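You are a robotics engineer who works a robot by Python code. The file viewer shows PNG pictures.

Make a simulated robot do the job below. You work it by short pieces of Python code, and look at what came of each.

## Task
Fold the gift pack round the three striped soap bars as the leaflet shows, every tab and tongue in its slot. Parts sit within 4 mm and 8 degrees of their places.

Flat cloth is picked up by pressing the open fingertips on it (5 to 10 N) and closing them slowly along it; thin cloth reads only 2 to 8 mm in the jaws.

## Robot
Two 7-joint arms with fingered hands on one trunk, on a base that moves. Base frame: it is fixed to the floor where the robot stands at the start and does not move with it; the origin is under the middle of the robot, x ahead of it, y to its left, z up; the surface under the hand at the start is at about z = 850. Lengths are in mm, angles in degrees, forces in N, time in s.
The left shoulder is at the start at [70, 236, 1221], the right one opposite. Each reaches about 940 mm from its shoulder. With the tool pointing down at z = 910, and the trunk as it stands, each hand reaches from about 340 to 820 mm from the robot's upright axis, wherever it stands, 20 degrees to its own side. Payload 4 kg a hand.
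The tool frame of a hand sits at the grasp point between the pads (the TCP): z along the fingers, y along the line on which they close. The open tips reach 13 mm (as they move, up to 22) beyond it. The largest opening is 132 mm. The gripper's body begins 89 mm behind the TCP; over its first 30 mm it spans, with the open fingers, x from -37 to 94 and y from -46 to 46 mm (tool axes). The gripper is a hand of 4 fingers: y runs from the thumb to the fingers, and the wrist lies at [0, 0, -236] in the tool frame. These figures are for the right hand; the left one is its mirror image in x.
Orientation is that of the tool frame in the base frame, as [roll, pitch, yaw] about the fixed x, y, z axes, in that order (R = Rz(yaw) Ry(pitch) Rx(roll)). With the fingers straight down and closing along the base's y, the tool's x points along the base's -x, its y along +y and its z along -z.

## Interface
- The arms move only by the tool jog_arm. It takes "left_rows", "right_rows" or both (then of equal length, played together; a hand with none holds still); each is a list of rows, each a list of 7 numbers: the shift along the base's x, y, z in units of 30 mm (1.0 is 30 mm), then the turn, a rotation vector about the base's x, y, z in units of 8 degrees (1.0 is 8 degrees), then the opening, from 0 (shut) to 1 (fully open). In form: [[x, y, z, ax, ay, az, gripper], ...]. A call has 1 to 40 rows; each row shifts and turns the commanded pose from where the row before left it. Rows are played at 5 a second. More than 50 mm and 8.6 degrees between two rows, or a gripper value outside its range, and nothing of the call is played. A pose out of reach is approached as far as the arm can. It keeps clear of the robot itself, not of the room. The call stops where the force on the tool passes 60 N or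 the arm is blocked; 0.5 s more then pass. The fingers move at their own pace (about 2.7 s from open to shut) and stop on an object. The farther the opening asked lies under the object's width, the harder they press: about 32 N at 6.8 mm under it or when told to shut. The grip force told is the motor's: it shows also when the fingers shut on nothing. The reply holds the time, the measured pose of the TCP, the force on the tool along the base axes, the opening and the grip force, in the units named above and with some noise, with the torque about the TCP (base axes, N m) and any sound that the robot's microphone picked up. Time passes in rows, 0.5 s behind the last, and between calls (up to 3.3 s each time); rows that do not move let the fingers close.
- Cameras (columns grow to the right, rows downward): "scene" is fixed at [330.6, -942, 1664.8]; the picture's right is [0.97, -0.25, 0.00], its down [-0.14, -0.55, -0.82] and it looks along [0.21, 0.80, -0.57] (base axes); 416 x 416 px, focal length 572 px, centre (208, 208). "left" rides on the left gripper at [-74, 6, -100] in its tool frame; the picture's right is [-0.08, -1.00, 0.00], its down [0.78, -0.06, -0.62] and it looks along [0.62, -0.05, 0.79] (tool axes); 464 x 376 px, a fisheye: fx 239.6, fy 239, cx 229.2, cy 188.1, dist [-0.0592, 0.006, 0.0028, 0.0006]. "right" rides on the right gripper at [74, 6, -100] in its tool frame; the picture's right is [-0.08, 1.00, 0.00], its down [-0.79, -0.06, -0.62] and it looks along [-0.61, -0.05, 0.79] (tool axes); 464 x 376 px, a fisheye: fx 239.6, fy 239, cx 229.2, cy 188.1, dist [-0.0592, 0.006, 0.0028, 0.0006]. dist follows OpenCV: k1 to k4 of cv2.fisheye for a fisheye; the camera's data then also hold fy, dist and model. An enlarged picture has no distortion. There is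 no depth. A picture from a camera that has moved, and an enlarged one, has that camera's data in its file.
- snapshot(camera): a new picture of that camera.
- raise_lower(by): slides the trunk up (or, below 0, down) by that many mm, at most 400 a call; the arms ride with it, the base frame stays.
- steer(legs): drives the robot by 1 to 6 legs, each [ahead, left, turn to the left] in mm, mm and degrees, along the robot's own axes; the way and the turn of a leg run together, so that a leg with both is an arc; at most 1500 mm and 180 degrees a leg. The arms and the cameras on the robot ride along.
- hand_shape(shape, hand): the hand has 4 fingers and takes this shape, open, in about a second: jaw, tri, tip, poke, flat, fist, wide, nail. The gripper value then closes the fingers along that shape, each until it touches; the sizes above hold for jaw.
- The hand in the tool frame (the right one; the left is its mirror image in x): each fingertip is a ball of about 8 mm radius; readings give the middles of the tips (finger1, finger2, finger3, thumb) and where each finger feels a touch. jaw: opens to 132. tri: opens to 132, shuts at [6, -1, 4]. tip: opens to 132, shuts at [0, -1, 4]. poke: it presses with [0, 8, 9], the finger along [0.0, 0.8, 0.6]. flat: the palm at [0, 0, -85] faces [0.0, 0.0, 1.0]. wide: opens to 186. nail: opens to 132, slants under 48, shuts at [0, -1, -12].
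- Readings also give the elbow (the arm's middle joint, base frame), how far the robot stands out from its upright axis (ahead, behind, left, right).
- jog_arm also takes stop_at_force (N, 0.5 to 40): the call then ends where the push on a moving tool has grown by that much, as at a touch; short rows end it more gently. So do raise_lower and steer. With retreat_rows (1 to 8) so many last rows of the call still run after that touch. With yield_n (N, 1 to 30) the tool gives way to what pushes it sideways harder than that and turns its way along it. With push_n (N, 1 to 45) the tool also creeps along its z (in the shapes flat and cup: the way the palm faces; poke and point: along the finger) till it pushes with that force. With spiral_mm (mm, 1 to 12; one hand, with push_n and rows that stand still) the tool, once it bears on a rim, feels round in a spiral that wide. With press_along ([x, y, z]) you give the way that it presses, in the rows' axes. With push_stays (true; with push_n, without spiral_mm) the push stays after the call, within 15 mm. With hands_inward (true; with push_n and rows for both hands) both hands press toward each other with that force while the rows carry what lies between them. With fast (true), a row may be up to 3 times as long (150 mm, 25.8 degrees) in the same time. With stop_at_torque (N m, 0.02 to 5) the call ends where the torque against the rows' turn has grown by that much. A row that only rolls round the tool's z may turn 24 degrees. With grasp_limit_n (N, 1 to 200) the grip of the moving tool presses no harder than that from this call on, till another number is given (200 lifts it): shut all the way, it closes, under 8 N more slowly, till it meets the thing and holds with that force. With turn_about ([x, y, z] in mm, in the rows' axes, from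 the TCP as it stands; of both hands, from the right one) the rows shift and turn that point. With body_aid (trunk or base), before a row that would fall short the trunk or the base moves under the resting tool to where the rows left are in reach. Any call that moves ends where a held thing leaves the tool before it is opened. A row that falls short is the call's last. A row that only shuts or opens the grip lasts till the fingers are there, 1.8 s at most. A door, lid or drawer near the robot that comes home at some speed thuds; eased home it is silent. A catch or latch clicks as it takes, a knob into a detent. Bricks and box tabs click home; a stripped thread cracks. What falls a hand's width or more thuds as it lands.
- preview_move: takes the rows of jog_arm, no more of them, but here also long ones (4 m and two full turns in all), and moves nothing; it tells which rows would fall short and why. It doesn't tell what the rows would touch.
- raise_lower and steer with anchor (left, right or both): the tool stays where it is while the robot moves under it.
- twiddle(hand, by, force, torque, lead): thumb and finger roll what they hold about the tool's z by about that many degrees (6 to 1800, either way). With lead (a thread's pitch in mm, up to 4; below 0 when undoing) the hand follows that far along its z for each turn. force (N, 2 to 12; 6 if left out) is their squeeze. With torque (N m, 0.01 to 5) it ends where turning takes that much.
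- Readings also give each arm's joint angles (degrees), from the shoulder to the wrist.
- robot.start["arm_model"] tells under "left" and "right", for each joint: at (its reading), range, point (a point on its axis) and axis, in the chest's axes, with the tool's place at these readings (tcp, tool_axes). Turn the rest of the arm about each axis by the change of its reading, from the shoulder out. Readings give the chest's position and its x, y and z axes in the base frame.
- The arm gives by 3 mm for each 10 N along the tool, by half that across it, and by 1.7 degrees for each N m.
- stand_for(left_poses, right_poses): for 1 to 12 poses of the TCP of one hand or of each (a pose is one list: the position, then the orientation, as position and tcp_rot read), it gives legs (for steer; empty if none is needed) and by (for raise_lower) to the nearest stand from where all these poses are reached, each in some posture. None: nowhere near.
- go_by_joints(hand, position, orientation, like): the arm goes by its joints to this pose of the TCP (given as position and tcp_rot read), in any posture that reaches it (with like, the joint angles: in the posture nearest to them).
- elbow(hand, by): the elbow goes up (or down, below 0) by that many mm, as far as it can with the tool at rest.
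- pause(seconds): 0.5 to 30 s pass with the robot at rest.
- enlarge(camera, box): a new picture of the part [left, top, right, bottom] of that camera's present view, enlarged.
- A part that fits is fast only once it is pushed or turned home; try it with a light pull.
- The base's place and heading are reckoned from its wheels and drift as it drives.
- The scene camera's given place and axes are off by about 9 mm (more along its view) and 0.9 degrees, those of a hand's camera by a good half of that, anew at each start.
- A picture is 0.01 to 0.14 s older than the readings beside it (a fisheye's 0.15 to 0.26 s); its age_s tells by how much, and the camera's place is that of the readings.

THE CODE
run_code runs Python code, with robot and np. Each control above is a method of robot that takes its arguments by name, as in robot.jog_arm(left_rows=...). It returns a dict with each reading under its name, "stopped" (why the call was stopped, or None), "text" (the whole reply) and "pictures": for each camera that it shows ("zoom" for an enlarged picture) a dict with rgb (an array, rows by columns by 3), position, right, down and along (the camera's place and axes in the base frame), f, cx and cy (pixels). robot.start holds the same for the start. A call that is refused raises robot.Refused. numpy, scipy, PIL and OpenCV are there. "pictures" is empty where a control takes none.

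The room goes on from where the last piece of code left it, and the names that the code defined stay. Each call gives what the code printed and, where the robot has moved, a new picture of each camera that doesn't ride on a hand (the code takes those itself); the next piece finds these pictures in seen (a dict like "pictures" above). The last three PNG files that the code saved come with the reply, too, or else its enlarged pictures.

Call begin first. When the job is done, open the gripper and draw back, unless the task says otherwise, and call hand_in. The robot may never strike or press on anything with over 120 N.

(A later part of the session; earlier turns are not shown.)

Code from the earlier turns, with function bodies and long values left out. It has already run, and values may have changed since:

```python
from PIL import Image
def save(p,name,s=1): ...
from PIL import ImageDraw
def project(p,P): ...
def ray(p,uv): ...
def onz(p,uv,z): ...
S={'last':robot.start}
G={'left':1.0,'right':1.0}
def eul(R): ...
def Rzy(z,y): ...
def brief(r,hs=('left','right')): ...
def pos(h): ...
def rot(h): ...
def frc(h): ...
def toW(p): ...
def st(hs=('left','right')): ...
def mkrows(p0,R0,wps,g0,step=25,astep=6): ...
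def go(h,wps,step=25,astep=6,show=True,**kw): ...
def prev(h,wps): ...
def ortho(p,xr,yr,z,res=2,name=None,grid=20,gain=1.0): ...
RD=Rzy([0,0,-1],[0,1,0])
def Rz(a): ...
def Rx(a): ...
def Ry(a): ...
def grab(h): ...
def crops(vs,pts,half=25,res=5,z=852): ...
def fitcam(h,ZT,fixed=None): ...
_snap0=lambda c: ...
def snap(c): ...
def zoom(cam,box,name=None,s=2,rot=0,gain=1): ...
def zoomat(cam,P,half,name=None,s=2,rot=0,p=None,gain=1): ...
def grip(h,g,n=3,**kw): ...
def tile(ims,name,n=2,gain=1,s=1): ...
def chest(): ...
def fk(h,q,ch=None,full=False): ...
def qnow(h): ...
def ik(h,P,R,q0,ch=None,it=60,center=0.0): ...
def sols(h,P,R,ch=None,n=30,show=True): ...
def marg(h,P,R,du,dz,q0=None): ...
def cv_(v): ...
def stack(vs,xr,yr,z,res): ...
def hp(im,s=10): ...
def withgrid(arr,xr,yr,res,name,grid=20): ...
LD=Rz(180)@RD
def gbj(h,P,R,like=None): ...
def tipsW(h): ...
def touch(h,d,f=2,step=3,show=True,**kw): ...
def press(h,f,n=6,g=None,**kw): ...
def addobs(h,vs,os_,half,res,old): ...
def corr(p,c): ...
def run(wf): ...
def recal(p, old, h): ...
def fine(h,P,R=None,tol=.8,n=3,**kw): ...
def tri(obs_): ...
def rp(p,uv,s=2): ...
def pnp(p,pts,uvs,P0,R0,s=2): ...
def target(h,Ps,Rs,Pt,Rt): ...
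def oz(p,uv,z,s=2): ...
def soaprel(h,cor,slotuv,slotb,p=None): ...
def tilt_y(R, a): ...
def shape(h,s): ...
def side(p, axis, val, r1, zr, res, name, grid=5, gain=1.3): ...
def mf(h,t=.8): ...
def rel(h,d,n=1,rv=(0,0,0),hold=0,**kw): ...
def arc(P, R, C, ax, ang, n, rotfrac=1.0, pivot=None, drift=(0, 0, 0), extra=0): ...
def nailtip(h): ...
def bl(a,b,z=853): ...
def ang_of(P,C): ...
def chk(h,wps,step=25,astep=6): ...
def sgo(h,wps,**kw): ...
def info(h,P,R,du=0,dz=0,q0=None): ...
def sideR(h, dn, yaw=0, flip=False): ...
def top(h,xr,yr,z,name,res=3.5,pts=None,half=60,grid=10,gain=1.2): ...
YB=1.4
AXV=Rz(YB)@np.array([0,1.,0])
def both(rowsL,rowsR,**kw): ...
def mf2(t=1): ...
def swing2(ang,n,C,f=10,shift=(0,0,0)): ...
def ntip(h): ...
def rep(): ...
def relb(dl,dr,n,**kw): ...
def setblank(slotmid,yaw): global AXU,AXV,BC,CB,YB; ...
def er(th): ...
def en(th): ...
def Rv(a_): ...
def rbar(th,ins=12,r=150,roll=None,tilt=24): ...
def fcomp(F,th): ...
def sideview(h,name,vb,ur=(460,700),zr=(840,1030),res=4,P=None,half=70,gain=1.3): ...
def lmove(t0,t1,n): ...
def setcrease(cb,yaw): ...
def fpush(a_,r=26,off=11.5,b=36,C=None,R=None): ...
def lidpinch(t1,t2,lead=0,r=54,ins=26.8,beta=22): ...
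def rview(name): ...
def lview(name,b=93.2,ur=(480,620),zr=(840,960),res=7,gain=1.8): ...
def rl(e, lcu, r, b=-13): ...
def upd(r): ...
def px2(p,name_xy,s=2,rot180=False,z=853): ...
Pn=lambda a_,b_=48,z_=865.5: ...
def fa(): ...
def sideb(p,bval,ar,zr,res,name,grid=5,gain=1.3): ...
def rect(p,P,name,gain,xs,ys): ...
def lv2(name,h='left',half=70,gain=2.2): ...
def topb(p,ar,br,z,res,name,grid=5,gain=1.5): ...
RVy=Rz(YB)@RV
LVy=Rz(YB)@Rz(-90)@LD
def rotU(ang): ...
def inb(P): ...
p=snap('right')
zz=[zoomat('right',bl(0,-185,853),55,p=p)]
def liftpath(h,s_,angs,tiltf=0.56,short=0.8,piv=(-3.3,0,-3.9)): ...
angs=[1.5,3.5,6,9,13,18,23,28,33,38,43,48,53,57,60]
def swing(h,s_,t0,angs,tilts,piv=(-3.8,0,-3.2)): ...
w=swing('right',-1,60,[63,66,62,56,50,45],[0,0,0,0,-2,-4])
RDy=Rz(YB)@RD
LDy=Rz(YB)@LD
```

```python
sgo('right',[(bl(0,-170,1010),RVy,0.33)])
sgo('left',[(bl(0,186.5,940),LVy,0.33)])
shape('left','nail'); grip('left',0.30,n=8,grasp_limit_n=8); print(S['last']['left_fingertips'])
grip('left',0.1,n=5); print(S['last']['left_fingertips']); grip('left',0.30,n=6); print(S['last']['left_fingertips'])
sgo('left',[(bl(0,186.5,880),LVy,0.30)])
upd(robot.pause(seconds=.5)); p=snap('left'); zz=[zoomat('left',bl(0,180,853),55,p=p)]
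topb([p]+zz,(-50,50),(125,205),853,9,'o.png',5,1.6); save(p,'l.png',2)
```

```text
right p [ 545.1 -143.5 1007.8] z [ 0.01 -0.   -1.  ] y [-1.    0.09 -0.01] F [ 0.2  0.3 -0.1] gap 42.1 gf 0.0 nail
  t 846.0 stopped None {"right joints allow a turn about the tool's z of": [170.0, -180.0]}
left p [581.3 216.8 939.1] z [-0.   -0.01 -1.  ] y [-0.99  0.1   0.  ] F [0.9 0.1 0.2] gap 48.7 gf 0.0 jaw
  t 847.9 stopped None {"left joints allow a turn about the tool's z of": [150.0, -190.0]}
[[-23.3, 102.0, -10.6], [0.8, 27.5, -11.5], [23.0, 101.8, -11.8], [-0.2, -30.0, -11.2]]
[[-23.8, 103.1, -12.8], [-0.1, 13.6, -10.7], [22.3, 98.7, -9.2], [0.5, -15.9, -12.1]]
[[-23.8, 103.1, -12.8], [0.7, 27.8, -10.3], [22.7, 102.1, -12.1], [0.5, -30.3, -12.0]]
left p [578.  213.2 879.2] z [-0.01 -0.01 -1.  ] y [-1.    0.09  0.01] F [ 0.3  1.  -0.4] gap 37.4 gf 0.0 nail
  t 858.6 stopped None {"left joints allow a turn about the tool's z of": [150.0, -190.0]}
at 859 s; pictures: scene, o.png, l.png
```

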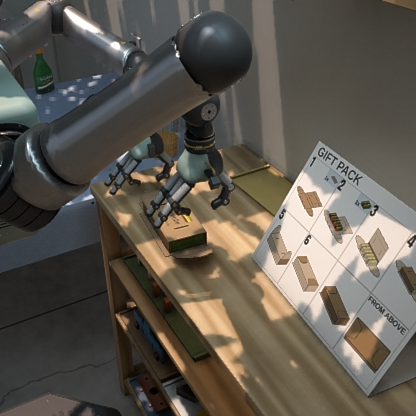

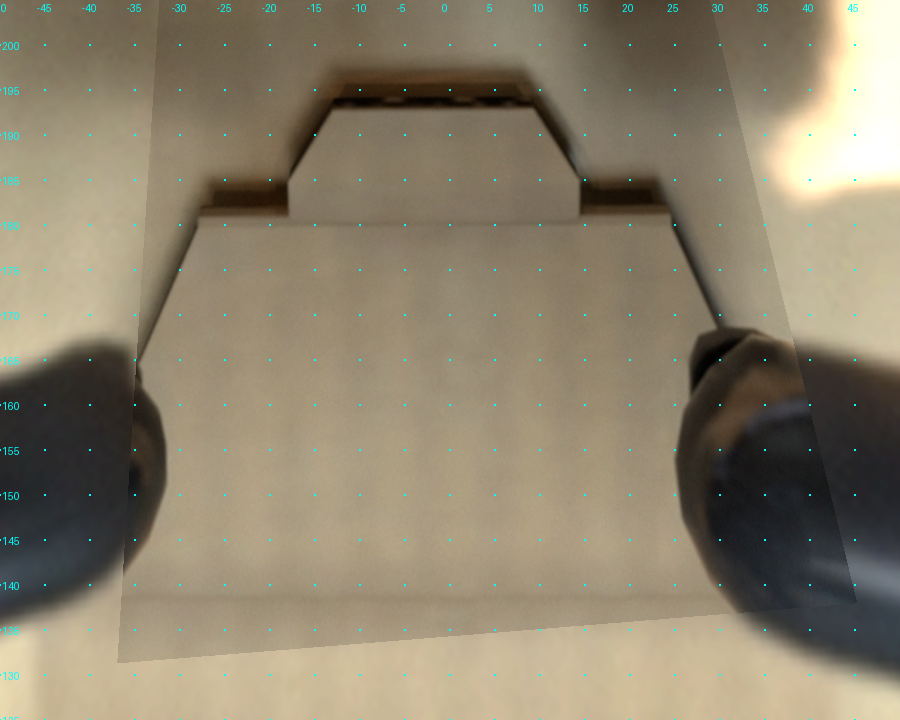

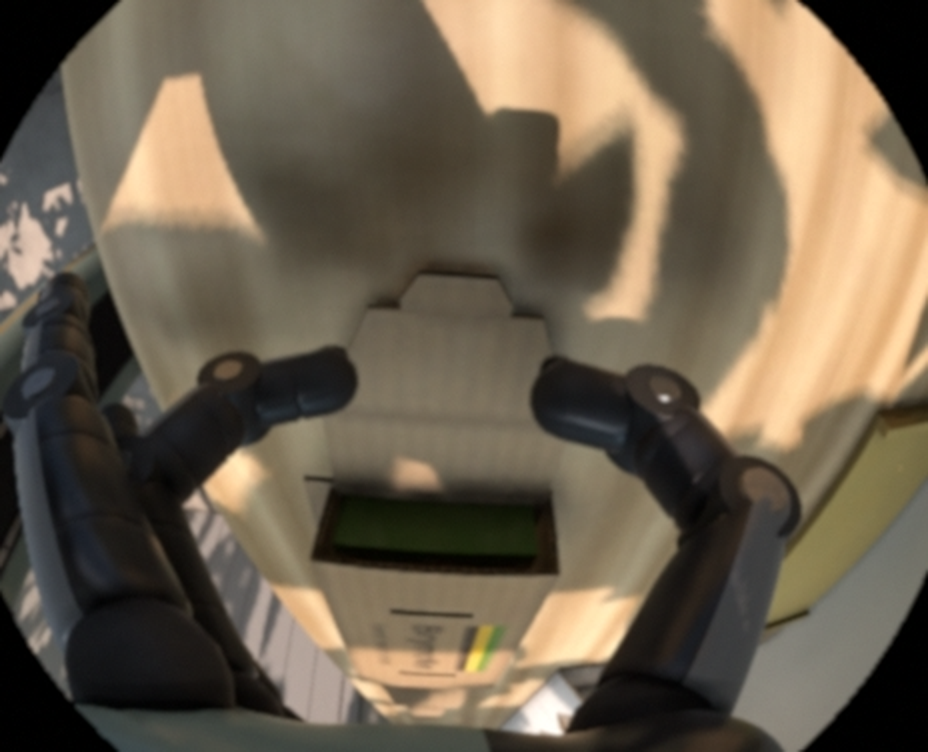

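```python
sgo('left',[(bl(-2.6,188.5,857),LVy,0.31)]); fine('left',bl(-2.6,188.5,853),LVy,tol=1.0)
r=press('left',3,n=9,push_stays=True); print(inb(pos('left')))
mf('left',.5); p=snap('left'); zz=[zoomat('left',bl(0,185,853),55,p=p)]
topb([p]+zz,(-50,50),(160,205),853,10,'o.png',5,2.0); print(inb(pos('left')), S['last']['left_fingertips'])
```

```text
left p [577.7 219.5 858.1] z [-0.  0. -1.] y [-1.    0.09  0.  ] F [-0.1 -0.2 -0.2] gap 39.8 gf 0.0 nail
  t 859.8 stopped None {"left joints allow a turn about the tool's z of": [150.0, -200.0]}
left p [579.5 219.3 853.6] z [ 0.   -0.01 -1.  ] y [-1.    0.09 -0.  ] F [ 0.1 -0.   0.4] gap 40.0 gf 0.1 nail
  t 861.5 stopped None {"left joints allow a turn about the tool's z of": [150.0, -200.0]}
left p [580.1 218.7 847.1] z [ 0.   -0.01 -1.  ] y [-1.    0.09 -0.  ] F [0.7 0.5 3.1] gap 40.1 gf 0.0 nail
  t 863.8 stopped None {'left_mean force': [0.22, 0.16, 1.31], 'left_still pressing with': 3, 'left_touch': [None, [-0.6, 23.7, -2.7], None, [6.3, -29.6, -5.5]], 'right_mean force': [0.02, -0.06, 0.2], "left joints allow a turn about the tool's z of": [150.0, -200.0]}
[ -0.1  189.46 847.1 ]
left p [580.2 218.7 847.1] meanF [0.94 0.61 2.84] touch [None, [-0.5, 24.0, -3.3], None, [5.2, -27.7, -6.4]] gap 40.1
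[ -0.   189.44 847.1 ] [[-23.8, 103.1, -12.8], [0.5, 28.5, -11.2], [22.7, 102.1, -12.1], [0.5, -30.3, -12.0]]
at 864 s; pictures: scene, o.png
```

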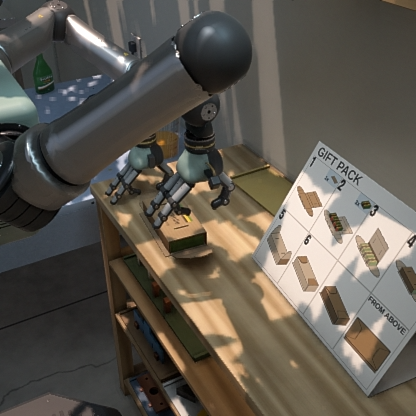

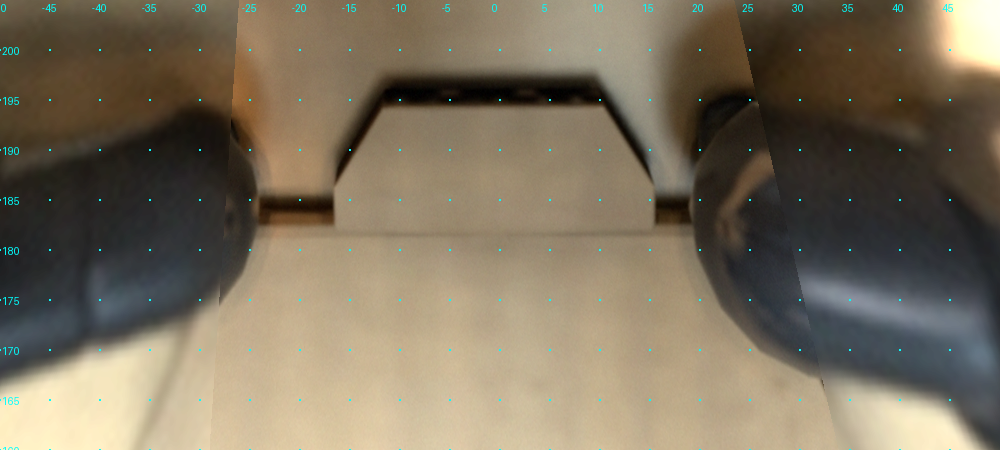

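```python
r=rel('left',-AXV*1.5+AXU*1.6,n=3,hold=1,push_n=2.5,push_stays=True); print(inb(pos('left')))
G['left']=0.1
r=upd(robot.jog_arm(left_rows=[[0,0,0,0,0,0,0.1]]*8,push_n=3,grasp_limit_n=8,push_stays=True)); st(('left',)); print(inb(pos('left')), S['last']['left_fingertips'])
mf('left',.5); p=snap('left'); zz=[zoomat('left',bl(0,185,853),55,p=p)]
topb([p]+zz,(-50,50),(160,205),853,10,'o.png',5,2.0); save(p,'l.png',2)
```

```text
[  0.44 188.46 849.1 ]
left p [577.8 218.2 851.2] z [-0.01 -0.   -1.  ] y [-1.    0.09  0.01] F [-2.4  0.1  5. ] gap 23.1 gf 8.1 nail
  t 867.7 stopped None {'left_mean force': [-1.87, 0.36, 3.94], 'left_still pressing with': 3, 'left_touch': [[-23.0, 94.2, 1.7], [2.8, 12.7, -3.5], [23.1, 94.1, 1.8], [3.0, -18.4, -2.9]], 'right_mean force': [0.11, -0.14, 0.0], "left joints allow a turn about the tool's z of": [150.0, -200.0]}
[ -2.36 188.73 851.2 ] [[-23.4, 94.1, -5.2], [-0.7, 17.9, -10.9], [22.9, 94.0, -5.0], [0.6, -23.9, -11.9]]
left p [577.8 218.2 851.2] meanF [-2.18  0.19  4.77] touch [[-23.0, 93.9, 2.2], [3.4, 13.7, -4.6], [22.4, 93.7, 1.4], [2.9, -18.1, -2.2]] gap 23.1
at 868 s; pictures: scene, o.png, l.png
```

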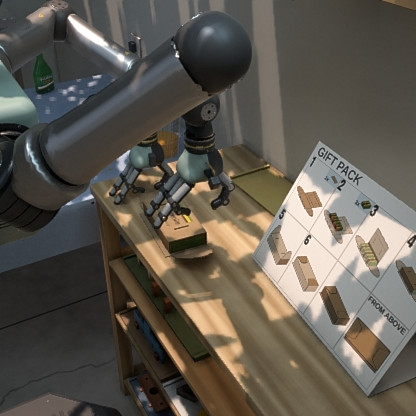

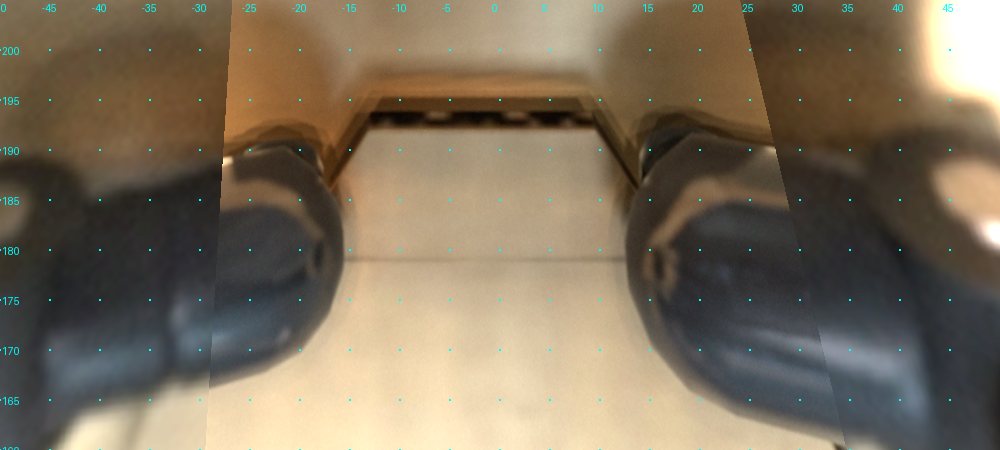

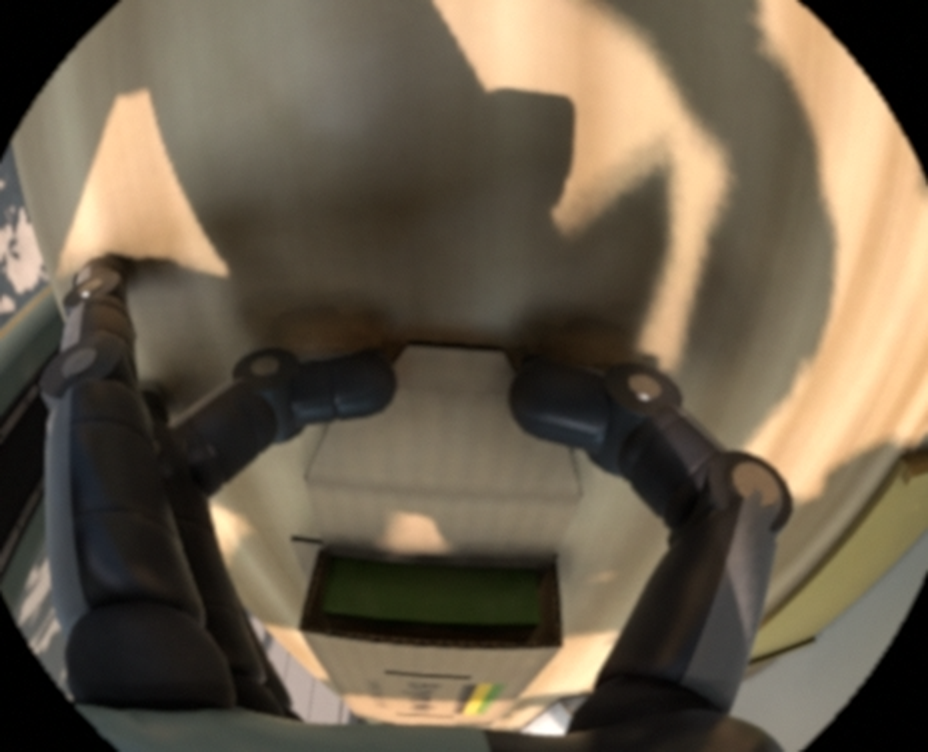

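```python
def liftpath2(h,s_,angs,tiltf=0.54,rad=87,short=1.5,piv=(3.2,0,-3.3)):
    P0=pos(h); R0=rot(h); pv=np.array(piv,float); c0=P0+R0@pv; q=inb(c0); t0=np.degrees(np.arcsin((c0[2]-851.3)/rad)); hb=abs(q[1])-rad*np.cos(np.radians(t0)); w=[]
    print('t0',t0,'hinge b',hb)
    for t_,tl in angs:
        r_=rad-short*min(t_/20,1); R=rotU(s_*tl)@R0
        c=bl(q[0],s_*(hb+r_*np.cos(np.radians(t_))),851.3+r_*np.sin(np.radians(t_)))
        w.append((c-R@pv,R,None,1))
    return w
angs=[(t_,min(0.56*t_,33)) for t_ in [4,6.5,9.5,13,18,23,28,33,38,43,48,53,58,62,66,69,69,64,57,50,45]]
w=liftpath2('left',1,angs); info('left',w[15][0],w[15][1])
r=sgo('left',w); mf('left',.5)
save(snap('left'),'l.png',2)
grip('left',0.33,n=5); mf('left',.5)
r=rel('left',[0,-15,35],n=4)
zoomat('scene',bl(0,60,890),70,'s.png',gain=1.3); save(snap('left'),'l2.png',2)
```

```text
t0 2.1150425155376897 hinge b 98.59604124171071
left [573. 163. 930.] m 10 [ 122.   -2. -133.  110.  -74.   21.    1.] elbow [ 496.  195. 1389.] j5 [ 533.   -1. 1191.] wrist [ 564.   36. 1129.]
left p [578.9 196.8 901.9] z [ 0.03  0.36 -0.93] y [-1.    0.09  0.  ] F [-0.   0.6  0.3] gap 13.3 gf 6.4 nail
  t 870.8 stopped stopped in row 11 (left hand): the held thing left the tool; the commanded pose is now the measured one {"left joints allow a turn about the tool's z of": [170.0, -180.0], 'stopped in row 11 (left hand)': 'the held thing left the tool; the commanded pose is now the measured one'}
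left p [578.7 196.  901.2] meanF [-0.58  0.08  0.05] touch None gap 12.3
left p [579.  196.4 901.4] meanF [ 0.05 -0.1  -0.49] touch None gap 41.6
at 875 s; pictures: scene, l.png, s.png, l2.png
```

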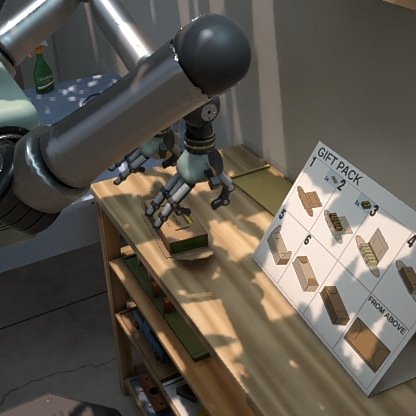

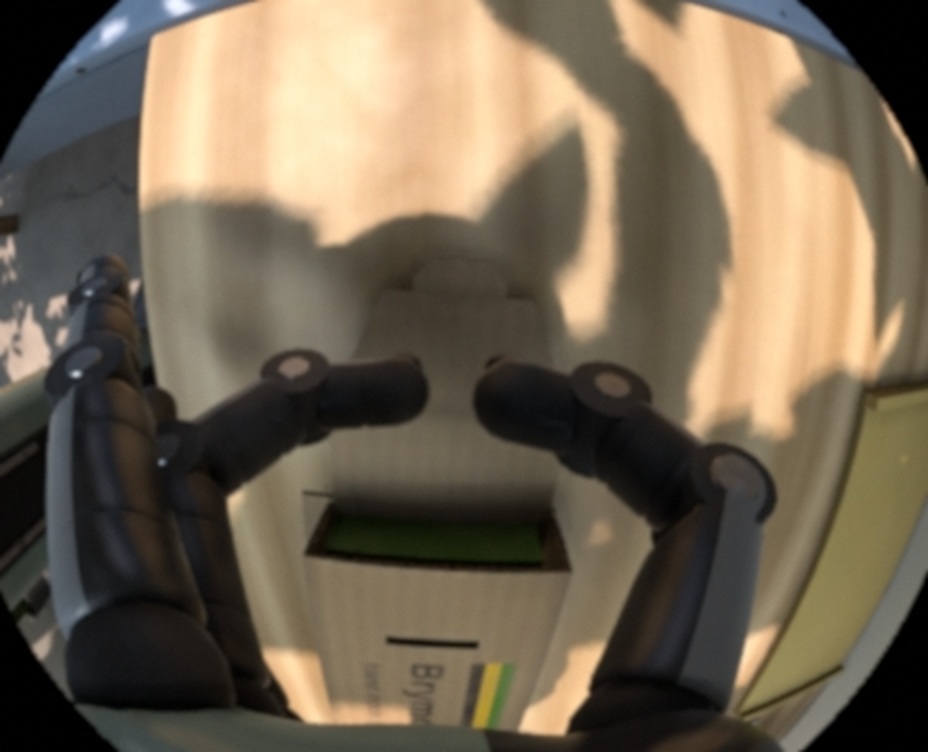

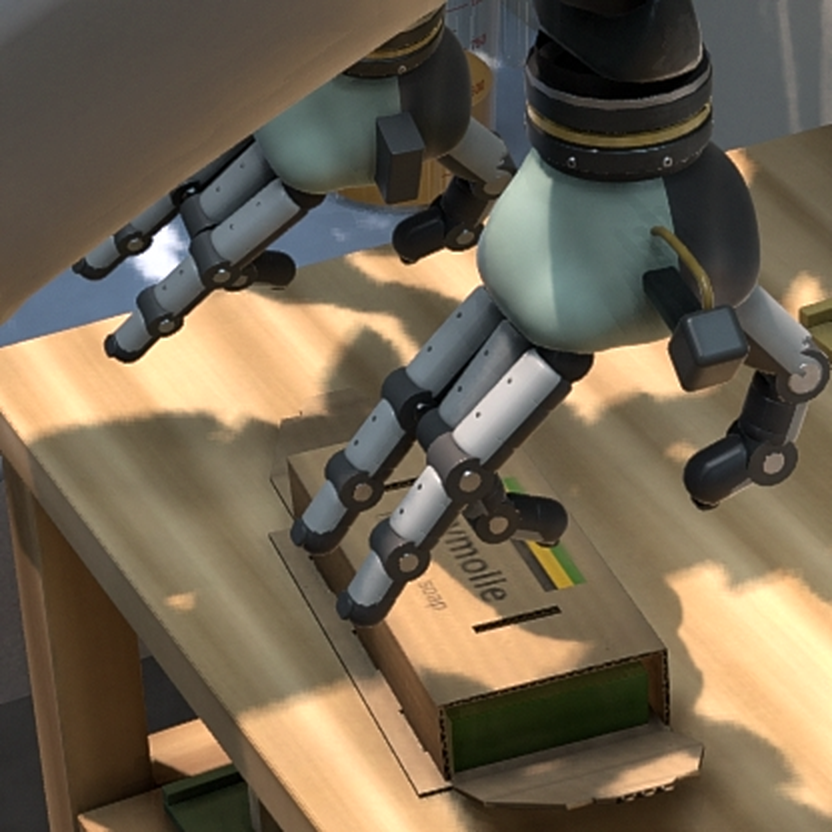

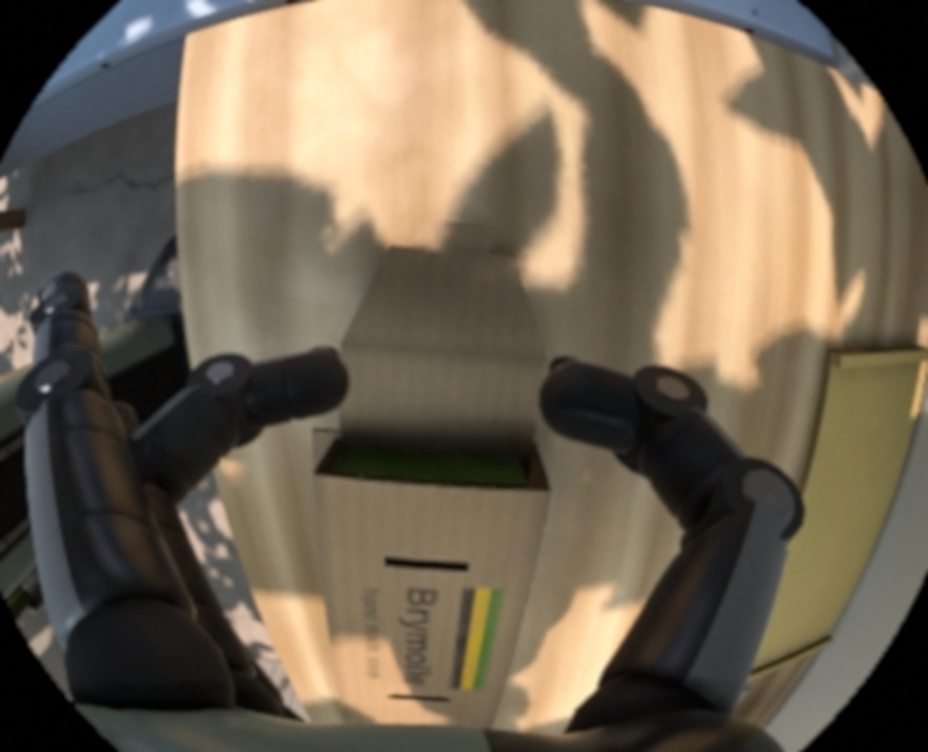

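```python
sgo('left',[(bl(0,215,925),rotU(-25)@LVy,0.6)])
upd(robot.pause(seconds=.5)); p=snap('left'); zz=[zoomat('left',bl(0,180,853),55,p=p)]
sideb([p]+zz,193,(-50,50),(840,880),9,'ls.png',5,1.6); save(p,'l.png',2); pA=[p]+zz
sgo('left',[(bl(0,186.5,880),LVy,0.31)])
upd(robot.pause(seconds=.5)); p=snap('left'); zz=[zoomat('left',bl(0,180,853),55,p=p)]
topb([p]+zz,(-50,50),(125,205),853,9,'o.png',5,1.6)
```

```text
left p [581.6 244.1 926.3] z [-0.04 -0.42 -0.91] y [-1.    0.09  0.  ] F [-0.1  0.8 -0.1] gap 80.4 gf 0.1 nail
  t 878.0 stopped None {"left joints allow a turn about the tool's z of": [130.0, -210.0]}
left p [579.8 217.1 878.4] z [ 0.01 -0.   -1.  ] y [-0.99  0.1  -0.01] F [-0.2  0.3 -0.1] gap 44.7 gf 1.6 nail
  t 880.1 stopped None {"left joints allow a turn about the tool's z of": [150.0, -200.0]}
at 881 s; pictures: scene, ls.png, l.png, o.png
```

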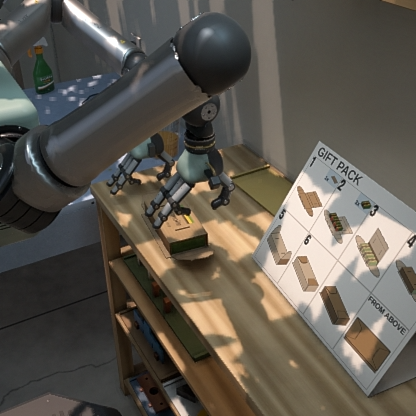

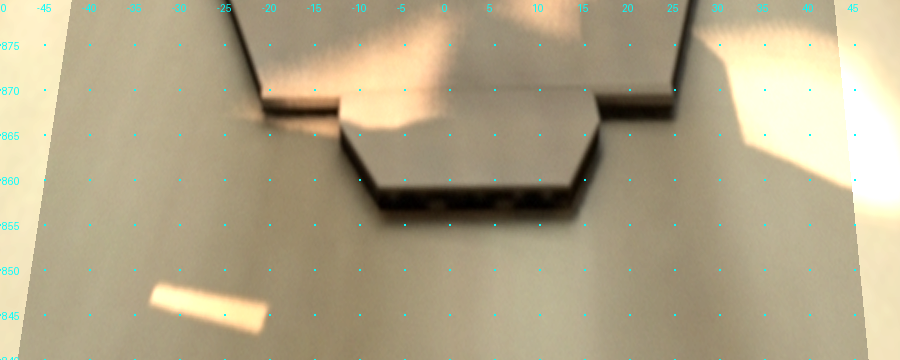

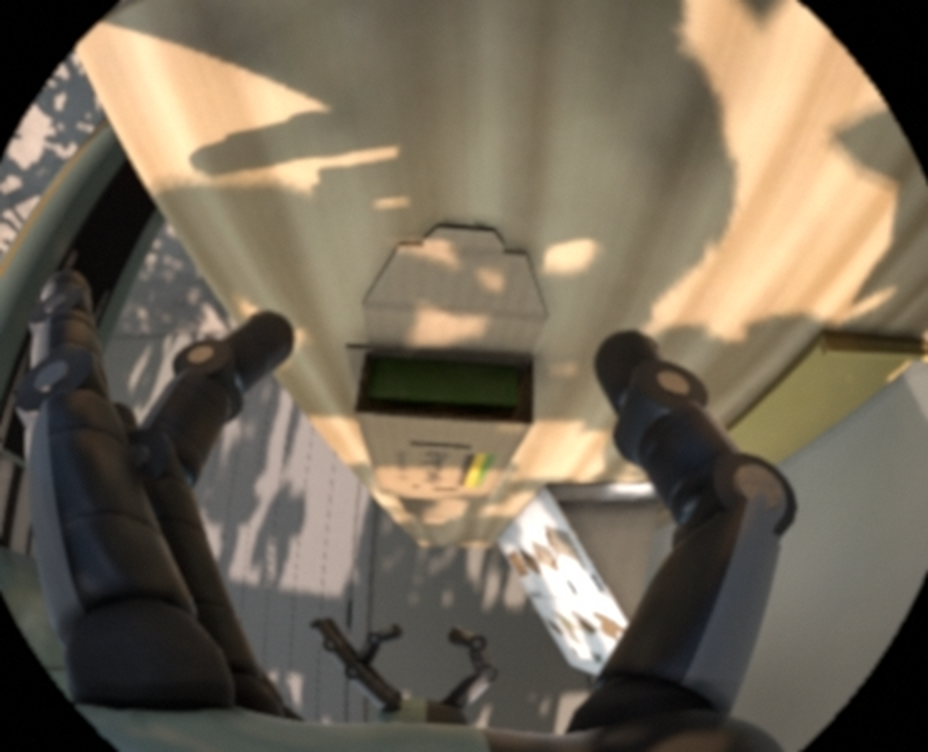

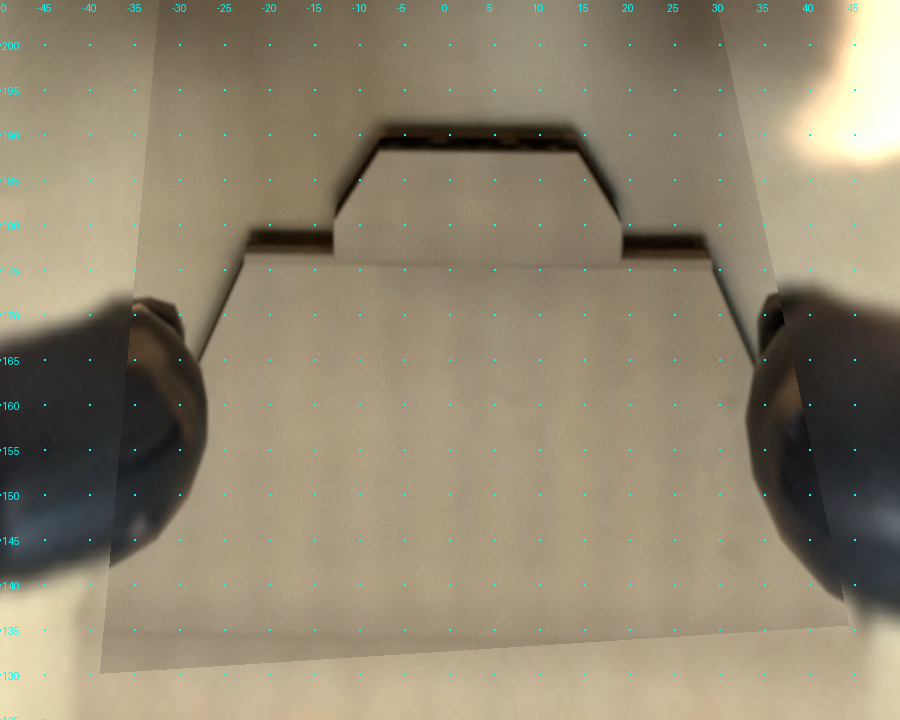

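```python
shape('right','poke'); G['right']=0.0
Rh=rotU(25)@RVy
sgo('right',[(bl(0,-75,960),Rh,0.0),(bl(0,-72,912),Rh,0.0)])
DOWN=[0,0,-1]
r=rel('right',[0,0,-14],n=10,stop_at_force=2); r=press('right',9,n=7,push_stays=True,press_along=DOWN); print(inb(pos('right')))
sgo('left',[(bl(3,184,857),LVy,0.31)]); fine('left',bl(3.0,183.5,853),LVy,tol=1.0)
r=press('left',3,n=9,push_stays=True); print(inb(pos('left')))
mf('left',.5); p=snap('left'); zz=[zoomat('left',bl(0,185,853),55,p=p)]
topb([p]+zz,(-50,50),(155,200),853,10,'o.png',5,2.0); print(inb(pos('left')), S['last']['left_fingertips'])
zoomat('scene',bl(0,20,890),70,'s.png',gain=1.3)
```

```text
right p [557.  -43.5 912. ] z [ 0.04  0.42 -0.91] y [-1.    0.09  0.  ] F [ 0.3 -1.4  0.3] gap 0.0 gf 0.0 poke
  t 884.1 stopped None {"right joints allow a turn about the tool's z of": [170.0, -180.0]}
right p [556.7 -41.7 905.7] z [ 0.04  0.42 -0.91] y [-1.    0.09  0.  ] F [ 0.7 -2.3  9. ] gap 0.0 gf 0.1 poke
  t 887.6 stopped None {'left_mean force': [0.11, 0.1, 0.17], 'right_mean force': [1.5, -1.09, 7.41], 'right_still pressing with': 9, 'right_touch': [None, None, None, [6.4, 4.5, 14.5]], "right joints allow a turn about the tool's z of": [170.0, -180.0]}
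[  1.11 -72.   905.7 ]
left p [581.4 214.6 857.1] z [-0. -0. -1.] y [-0.99  0.1   0.  ] F [-0.6  0.2 -0.3] gap 41.2 gf 0.0 nail
  t 889.0 stopped None {'right_still pressing with': 9, 'right_touch': [None, None, None, [6.0, 2.1, 14.8]], "left joints allow a turn about the tool's z of": [150.0, -200.0]}
left p [582.9 211.5 853.6] z [ 0.01  0.   -1.  ] y [-1.    0.09 -0.01] F [ 0.1 -0.9 -0.3] gap 41.2 gf 0.0 nail
  t 891.0 stopped None {'right_still pressing with': 9, 'right_touch': [None, None, None, [6.4, 2.5, 15.2]], "left joints allow a turn about the tool's z of": [150.0, -200.0]}
left p [582.1 212.2 847.1] z [-0. -0. -1.] y [-1.    0.09  0.  ] F [ 0.4 -0.9  4.5] gap 41.0 gf 0.0 nail
  t 893.3 stopped None {'left_mean force': [0.32, -0.04, 0.97], 'left_still pressing with': 3, 'left_touch': [None, [0.0, 24.2, -2.9], [23.0, 100.1, -3.8], [0.4, -30.2, -2.4]], 'right_mean force': [-0.48, -1.73, 9.03], 'right_still pressing with': 9, 'right_touch': [None, None, None, [5.9, 3.4, 14.8]], "left joints allow a turn about the tool's z of": [150.0, -200.0]}
[  2.58 183.12 847.1 ]
left p [582.1 212.2 847.1] meanF [-0.32 -0.34  4.12] touch [None, [-1.0, 23.9, -3.0], None, [-0.4, -29.8, -3.0]] gap 40.4
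[  2.58 183.12 847.1 ] [[-23.3, 103.2, -12.6], [-1.0, 27.8, -10.4], [22.6, 100.8, -10.4], [-0.5, -29.9, -11.7]]
at 894 s; pictures: scene, o.png, s.png
```

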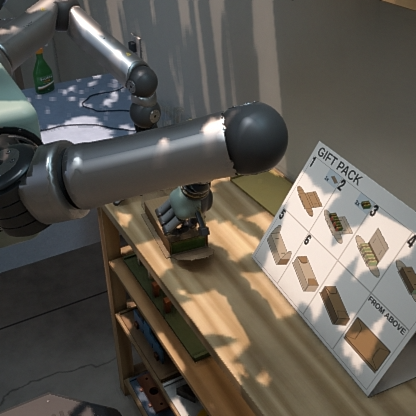

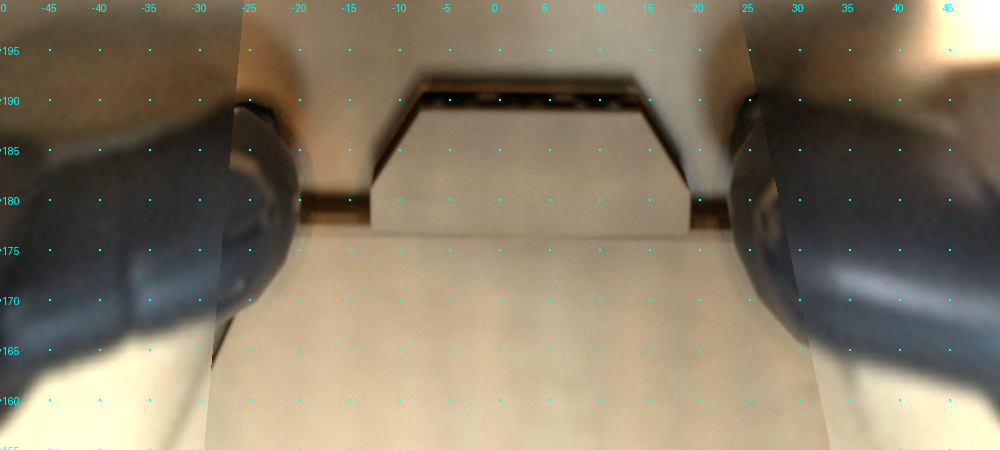

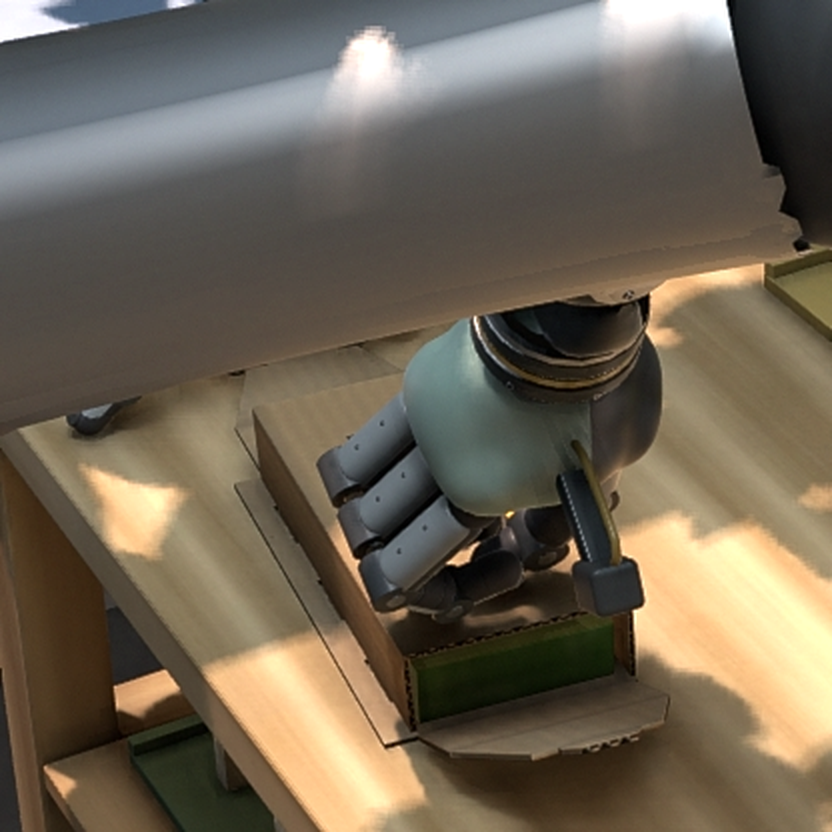

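```python
r=rel('left',-AXV*1.6+AXU*1.0,n=3,hold=1,push_n=4,push_stays=True); print(inb(pos('left'))); mf('left',.5)
G['left']=0.1
r=upd(robot.jog_arm(left_rows=[[0,0,0,0,0,0,0.1]]*7,push_n=4,grasp_limit_n=9,push_stays=True)); st(('left',)); print(inb(pos('left')), S['last']['left_fingertips'])
mf('left',.5); p=snap('left'); zz=[zoomat('left',bl(0,185,853),55,p=p)]
topb([p]+zz,(-50,50),(155,200),853,10,'o.png',5,2.0)
```

```text
[  4.63 182.67 847.4 ]
left p [584.2 211.2 847.7] meanF [-0.75  1.36  4.62] touch [None, [0.2, 24.2, -2.7], [23.1, 98.4, -1.8], None] gap 40.4
left p [580.3 211.6 847.6] z [-0.01  0.   -1.  ] y [-1.    0.09  0.01] F [-2.2  1.9  6.9] gap 23.4 gf 9.1 nail
  t 897.1 stopped None {'left_mean force': [-1.68, 1.98, 4.74], 'left_still pressing with': 4, 'left_touch': [[-22.4, 97.2, -1.8], [3.3, 14.3, -3.4], [23.0, 97.5, -0.7], [3.1, -19.5, -3.9]], 'right_mean force': [0.41, -1.57, 9.13], 'right_still pressing with': 9, 'right_touch': [None, None, None, [5.6, 2.9, 13.9]], "left joints allow a turn about the tool's z of": [150.0, -200.0]}
[  0.83 182.4  847.6 ] [[-23.1, 97.2, -7.0], [0.3, 18.6, -11.0], [23.1, 96.9, -7.8], [0.4, -25.3, -11.1]]
left p [582.3 211.6 848.9] meanF [-2.72  1.8   7.93] touch [[-23.2, 93.8, 0.6], [2.6, 12.8, -3.8], [22.5, 95.4, 0.4], [3.4, -19.3, -3.8]] gap 23.0
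at 898 s; pictures: scene, o.png
```

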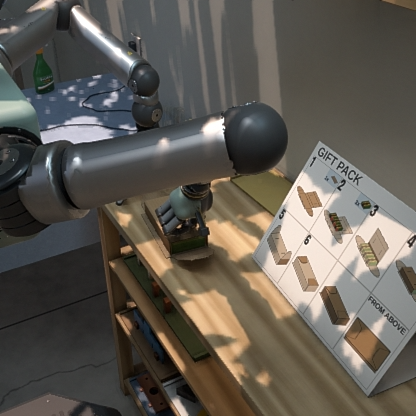

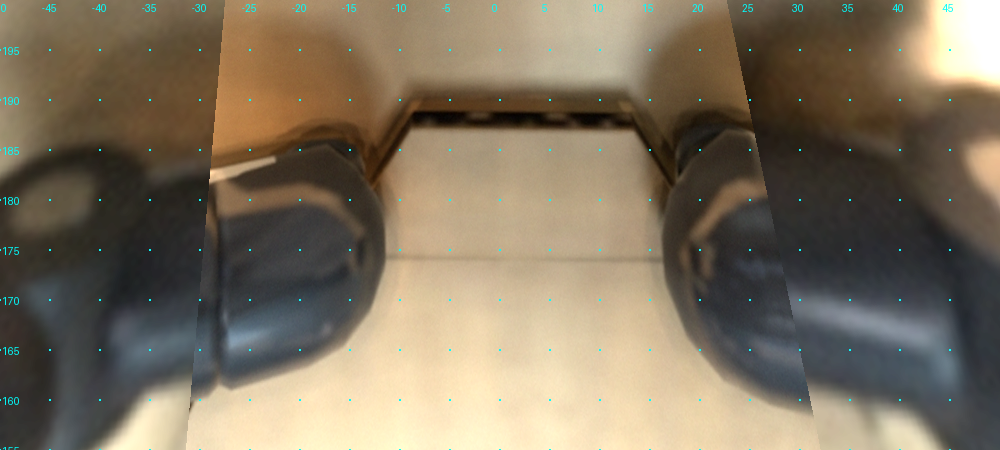

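```python
angs=[(t_,min(0.62*t_,32)) for t_ in [3,5.5,9,13,18,23,28,33,38,43,48,53,58,62,66,69]]
w=liftpath2('left',1,angs,rad=87.8,short=2.0); info('left',w[15][0],w[15][1])
r=sgo('left',w); mf('left',.5); st(('right',))
save(snap('left'),'l.png',2)
zoomat('scene',bl(0,60,890),70,'s.png',gain=1.3)
```

```text
t0 0.5832042199959636 hinge b 91.57978572898419
left [577. 156. 930.] m 11 [ 122.   -3. -133.  108.  -73.   23.   -1.] elbow [ 493.  193. 1387.] j5 [ 537.   -6. 1192.] wrist [ 570.   31. 1130.]
left p [579.7 155.6 930. ] z [ 0.06  0.53 -0.85] y [-0.99  0.1  -0.01] F [-0.4  2.6  1.5] gap 22.8 gf 8.6 nail
  t 901.3 stopped None {'left_touch': [None, [1.0, 12.7, -3.1], None, [1.3, -18.4, -2.7]], 'right_still pressing with': 9, 'right_touch': [None, None, None, [5.9, 3.3, 13.7]], "left joints allow a turn about the tool's z of": [180.0, -170.0]}
left p [579.7 155.5 930. ] meanF [0.33 2.5  2.48] touch [None, [0.4, 12.1, -3.4], None, [0.9, -18.0, -2.8]] gap 22.8
right p [556.6 -42.  905.5] z [ 0.04  0.42 -0.91] y [-1.    0.09 -0.  ] F [ 0.1 -0.9  9.4] gap 0.0 gf 0.0 poke
  t 901.8 stopped None {'left_mean force': [-0.33, 2.5, 2.48], 'left_touch': [None, [0.4, 12.1, -3.4], None, [0.9, -18.0, -2.8]], 'right_mean force': [0.19, -0.86, 9.26], 'right_still pressing with': 9, 'right_touch': [None, None, None, [5.6, 3.1, 14.0]]}
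at 902 s; pictures: scene, l.png, s.png
```

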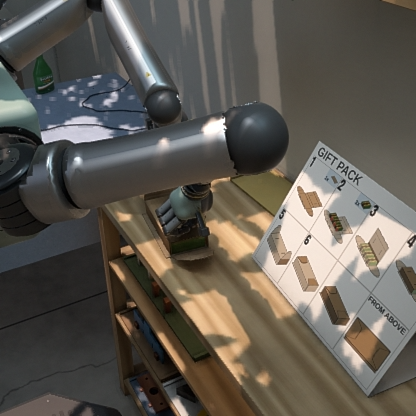

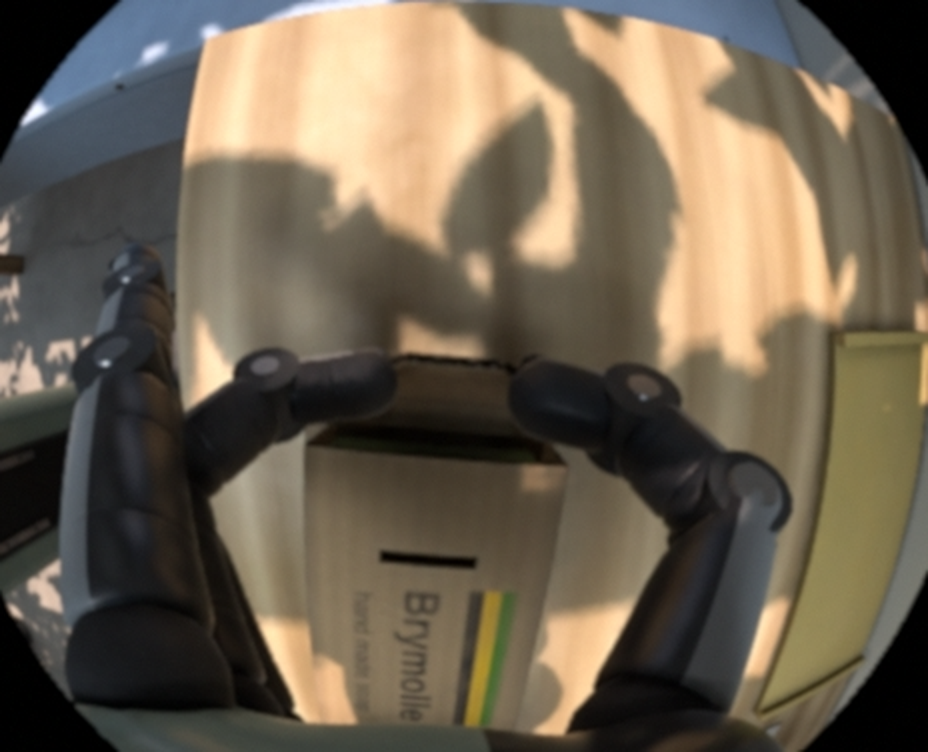

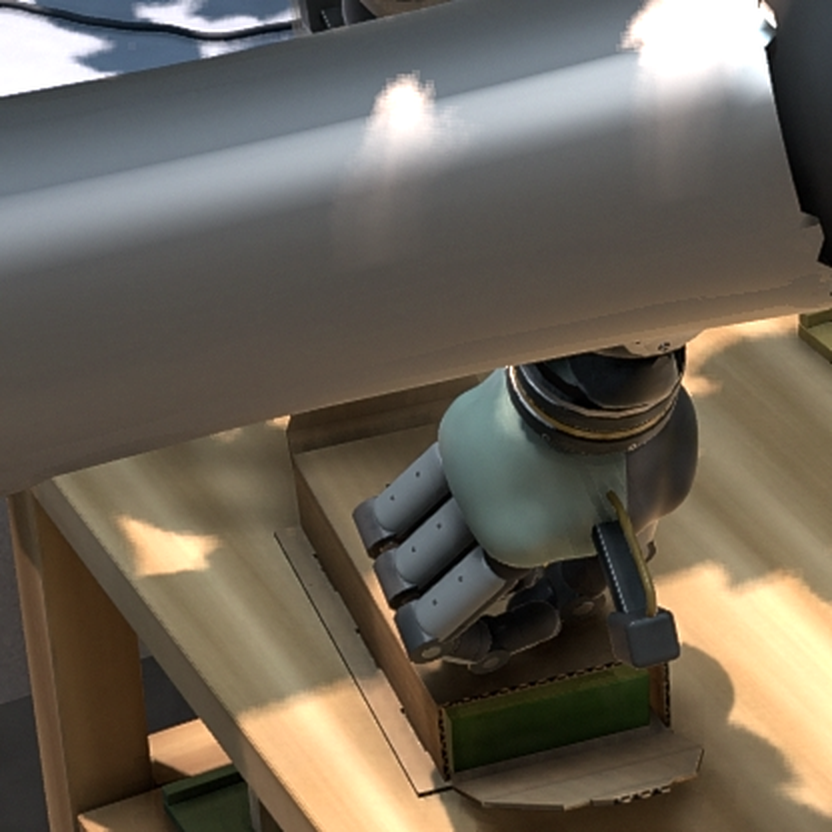

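```python
P0=pos('left'); R0=rot('left'); pv=np.array([1,0,-3.]); c0=P0+R0@pv; q=inb(c0); rad=np.hypot(q[1]-91.6,c0[2]-851.3); t0=np.degrees(np.arctan2(c0[2]-851.3,q[1]-91.6)); print(rad,t0)
w=[]
for t_,dr in ((t0,1.5),(t0-5,2),(t0-11,2.5),(t0-17,2.8),(t0-22,3)):
    c=bl(q[0],91.6+(rad+dr)*np.cos(np.radians(t_)),851.3+(rad+dr)*np.sin(np.radians(t_))); w.append((c-R0@pv,R0,None,1))
r=sgo('left',w); mf('left',.5)
grip('left',0.33,n=5); mf('left',.5)
r=rel('left',[0,-12,35],n=4)
sgo('left',[(bl(0,170,985),LVy,0.33)])
shape('left','jaw'); G['left']=1.0; st()
zoomat('scene',bl(0,60,890),70,'s.png',gain=1.3)
```

```text
86.98344870008444 68.12123267098598
left p [581.5 184.5 913.6] z [ 0.06  0.53 -0.85] y [-0.99  0.1  -0.01] F [ 0.7 -0.7 -0.8] gap 22.6 gf 4.0 nail
  t 903.3 stopped None {'left_touch': [None, [1.3, 12.8, -3.5], None, [1.7, -18.7, -2.9]], 'right_still pressing with': 9, 'right_touch': [None, None, None, [6.3, 3.3, 14.1]], "left joints allow a turn about the tool's z of": [170.0, -170.0]}
left p [581.3 184.5 913.6] meanF [ 0.58 -1.11 -1.38] touch [None, [1.0, 13.5, -2.3], None, [2.8, -19.3, -2.6]] gap 22.6
left p [581.1 184.8 913.9] meanF [ 0.04 -0.18  0.06] touch None gap 41.8
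left p [579.9 199.3 984.5] z [-0.01  0.   -1.  ] y [-1.    0.09  0.01] F [0.4 0.3 0.3] gap 41.8 gf 0.1 nail
  t 909.7 stopped None {'right_still pressing with': 9, 'right_touch': [None, None, None, [6.2, 3.0, 13.4]], "left joints allow a turn about the tool's z of": [150.0, -190.0]}
left p [578.  199.9 984.3] z [-0.01  0.   -1.  ] y [-1.    0.09  0.01] F [0.5 0.4 0.5] gap 130.6 gf 0.1 jaw
right p [556.7 -41.7 905.5] z [ 0.04  0.42 -0.91] y [-0.99  0.1  -0.  ] F [-0.4 -1.4  9.2] gap 0.0 gf 0.0 poke
  t 910.6 stopped None {'right_still pressing with': 9, 'right_touch': [None, None, None, [5.4, 3.2, 14.6]]}
at 911 s; pictures: scene, s.png
```

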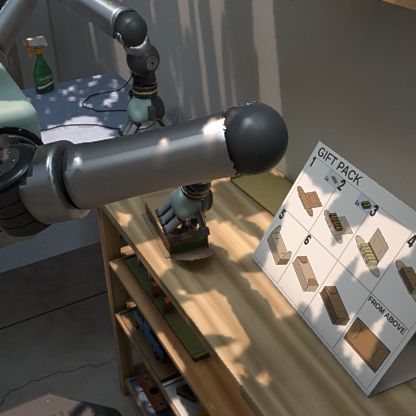

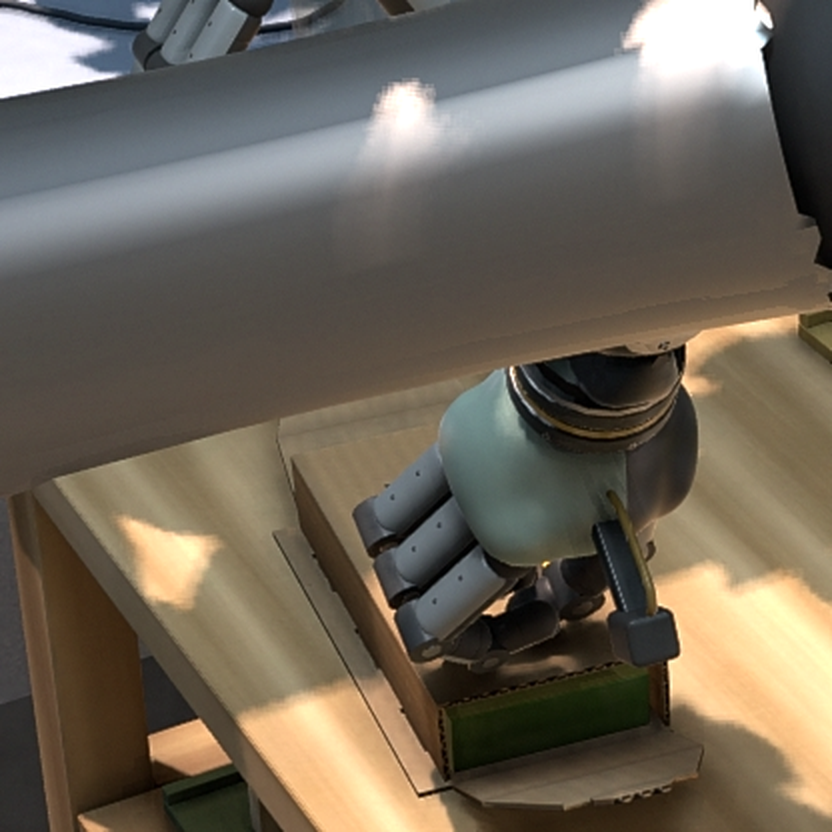

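```python
sgo('left',[(bl(0,95,975),LVy,1.0)])
upd(robot.pause(seconds=.5)); p=snap('left'); zz=[zoomat('left',bl(0,70,890),62,p=p),zoomat('left',bl(0,160,890),62,p=p)]
topb([p]+zz,(-65,60),(30,110),890.4,7,'o.png',5,1.6); save(p,'l.png',2); pT=[p]+zz
def endpts(s_,wa,fa_,ta,side_=1.5):
    # absolute angles from the outward direction; returns dict of corner points on the inner (side_>0) or outer face
    e=lambda t:np.array([np.cos(np.radians(t)),np.sin(np.radians(t))]); nn=lambda t:np.array([-np.sin(np.radians(t)),np.cos(np.radians(t))])
    c0=np.array([95.4,851.5]); c1=c0+41.4*e(wa); c2=c1+42.3*e(fa_)
    L=[('w0',44,c0+side_*nn(wa)),('w1',44,c1+side_*nn((wa+fa_)/2)),('sh',26,c2+1.6*e(fa_)+side_*nn(fa_)),('si',16,c2+1.6*e(fa_)+side_*nn(fa_)),('tc',16,c2+5*e(ta)+side_*nn(ta)),('tt',11,c2+13*e(ta)+side_*nn(ta))]
    D={}
    for n_,hw,c in L:
        for k_,sg in (('f',-1),('b',1)): D[n_+k_]=bl(sg*hw,s_*c[0],c[1])
    return D
def drawend(p,s_,angs,name=None,s=2,gain=1.4,side_=1.5,rot180=False):
    im=Image.fromarray(np.clip(np.asarray(p['rgb'])*float(gain),0,255).astype(np.uint8)); im=im.resize((int(im.width*s),int(im.height*s)),Image.LANCZOS); D=ImageDraw.Draw(im)
    E=endpts(s_,*angs,side_=side_)
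    lid=[bl(a_,b_,890.4) for a_,b_ in ((-47,93.2),(45.5,93.2),(-47,-93.2),(45.5,-93.2),(-18.5,s_*51.2),(17,s_*51.2),(-18.5,s_*56.6),(17,s_*56.6))]+[bl(-58,s_*95.4,853)]
    for P in list(E.values()):
        x,y=(project(p,P)+.5)*s; D.ellipse([x-2,y-2,x+2,y+2],fill=(255,0,0))
    for P in lid:
        x,y=(project(p,P)+.5)*s; D.ellipse([x-2,y-2,x+2,y+2],fill=(0,255,255))
    if rot180: im=im.rotate(180)
    if name: im.save(name)
    return im
drawend(zz[1],1,(31,31,31),'z.png')
```

```text
left p [573.7 125.4 975.2] z [-0.  0. -1.] y [-0.99  0.1   0.  ] F [ 1.  -0.3  0. ] gap 132.1 gf 0.0 jaw
  t 911.9 stopped None {'right_still pressing with': 9, 'right_touch': [None, None, None, [6.0, 2.2, 14.2]], "left joints allow a turn about the tool's z of": [170.0, -180.0]}
at 912 s; pictures: scene, o.png, l.png, z.png
```

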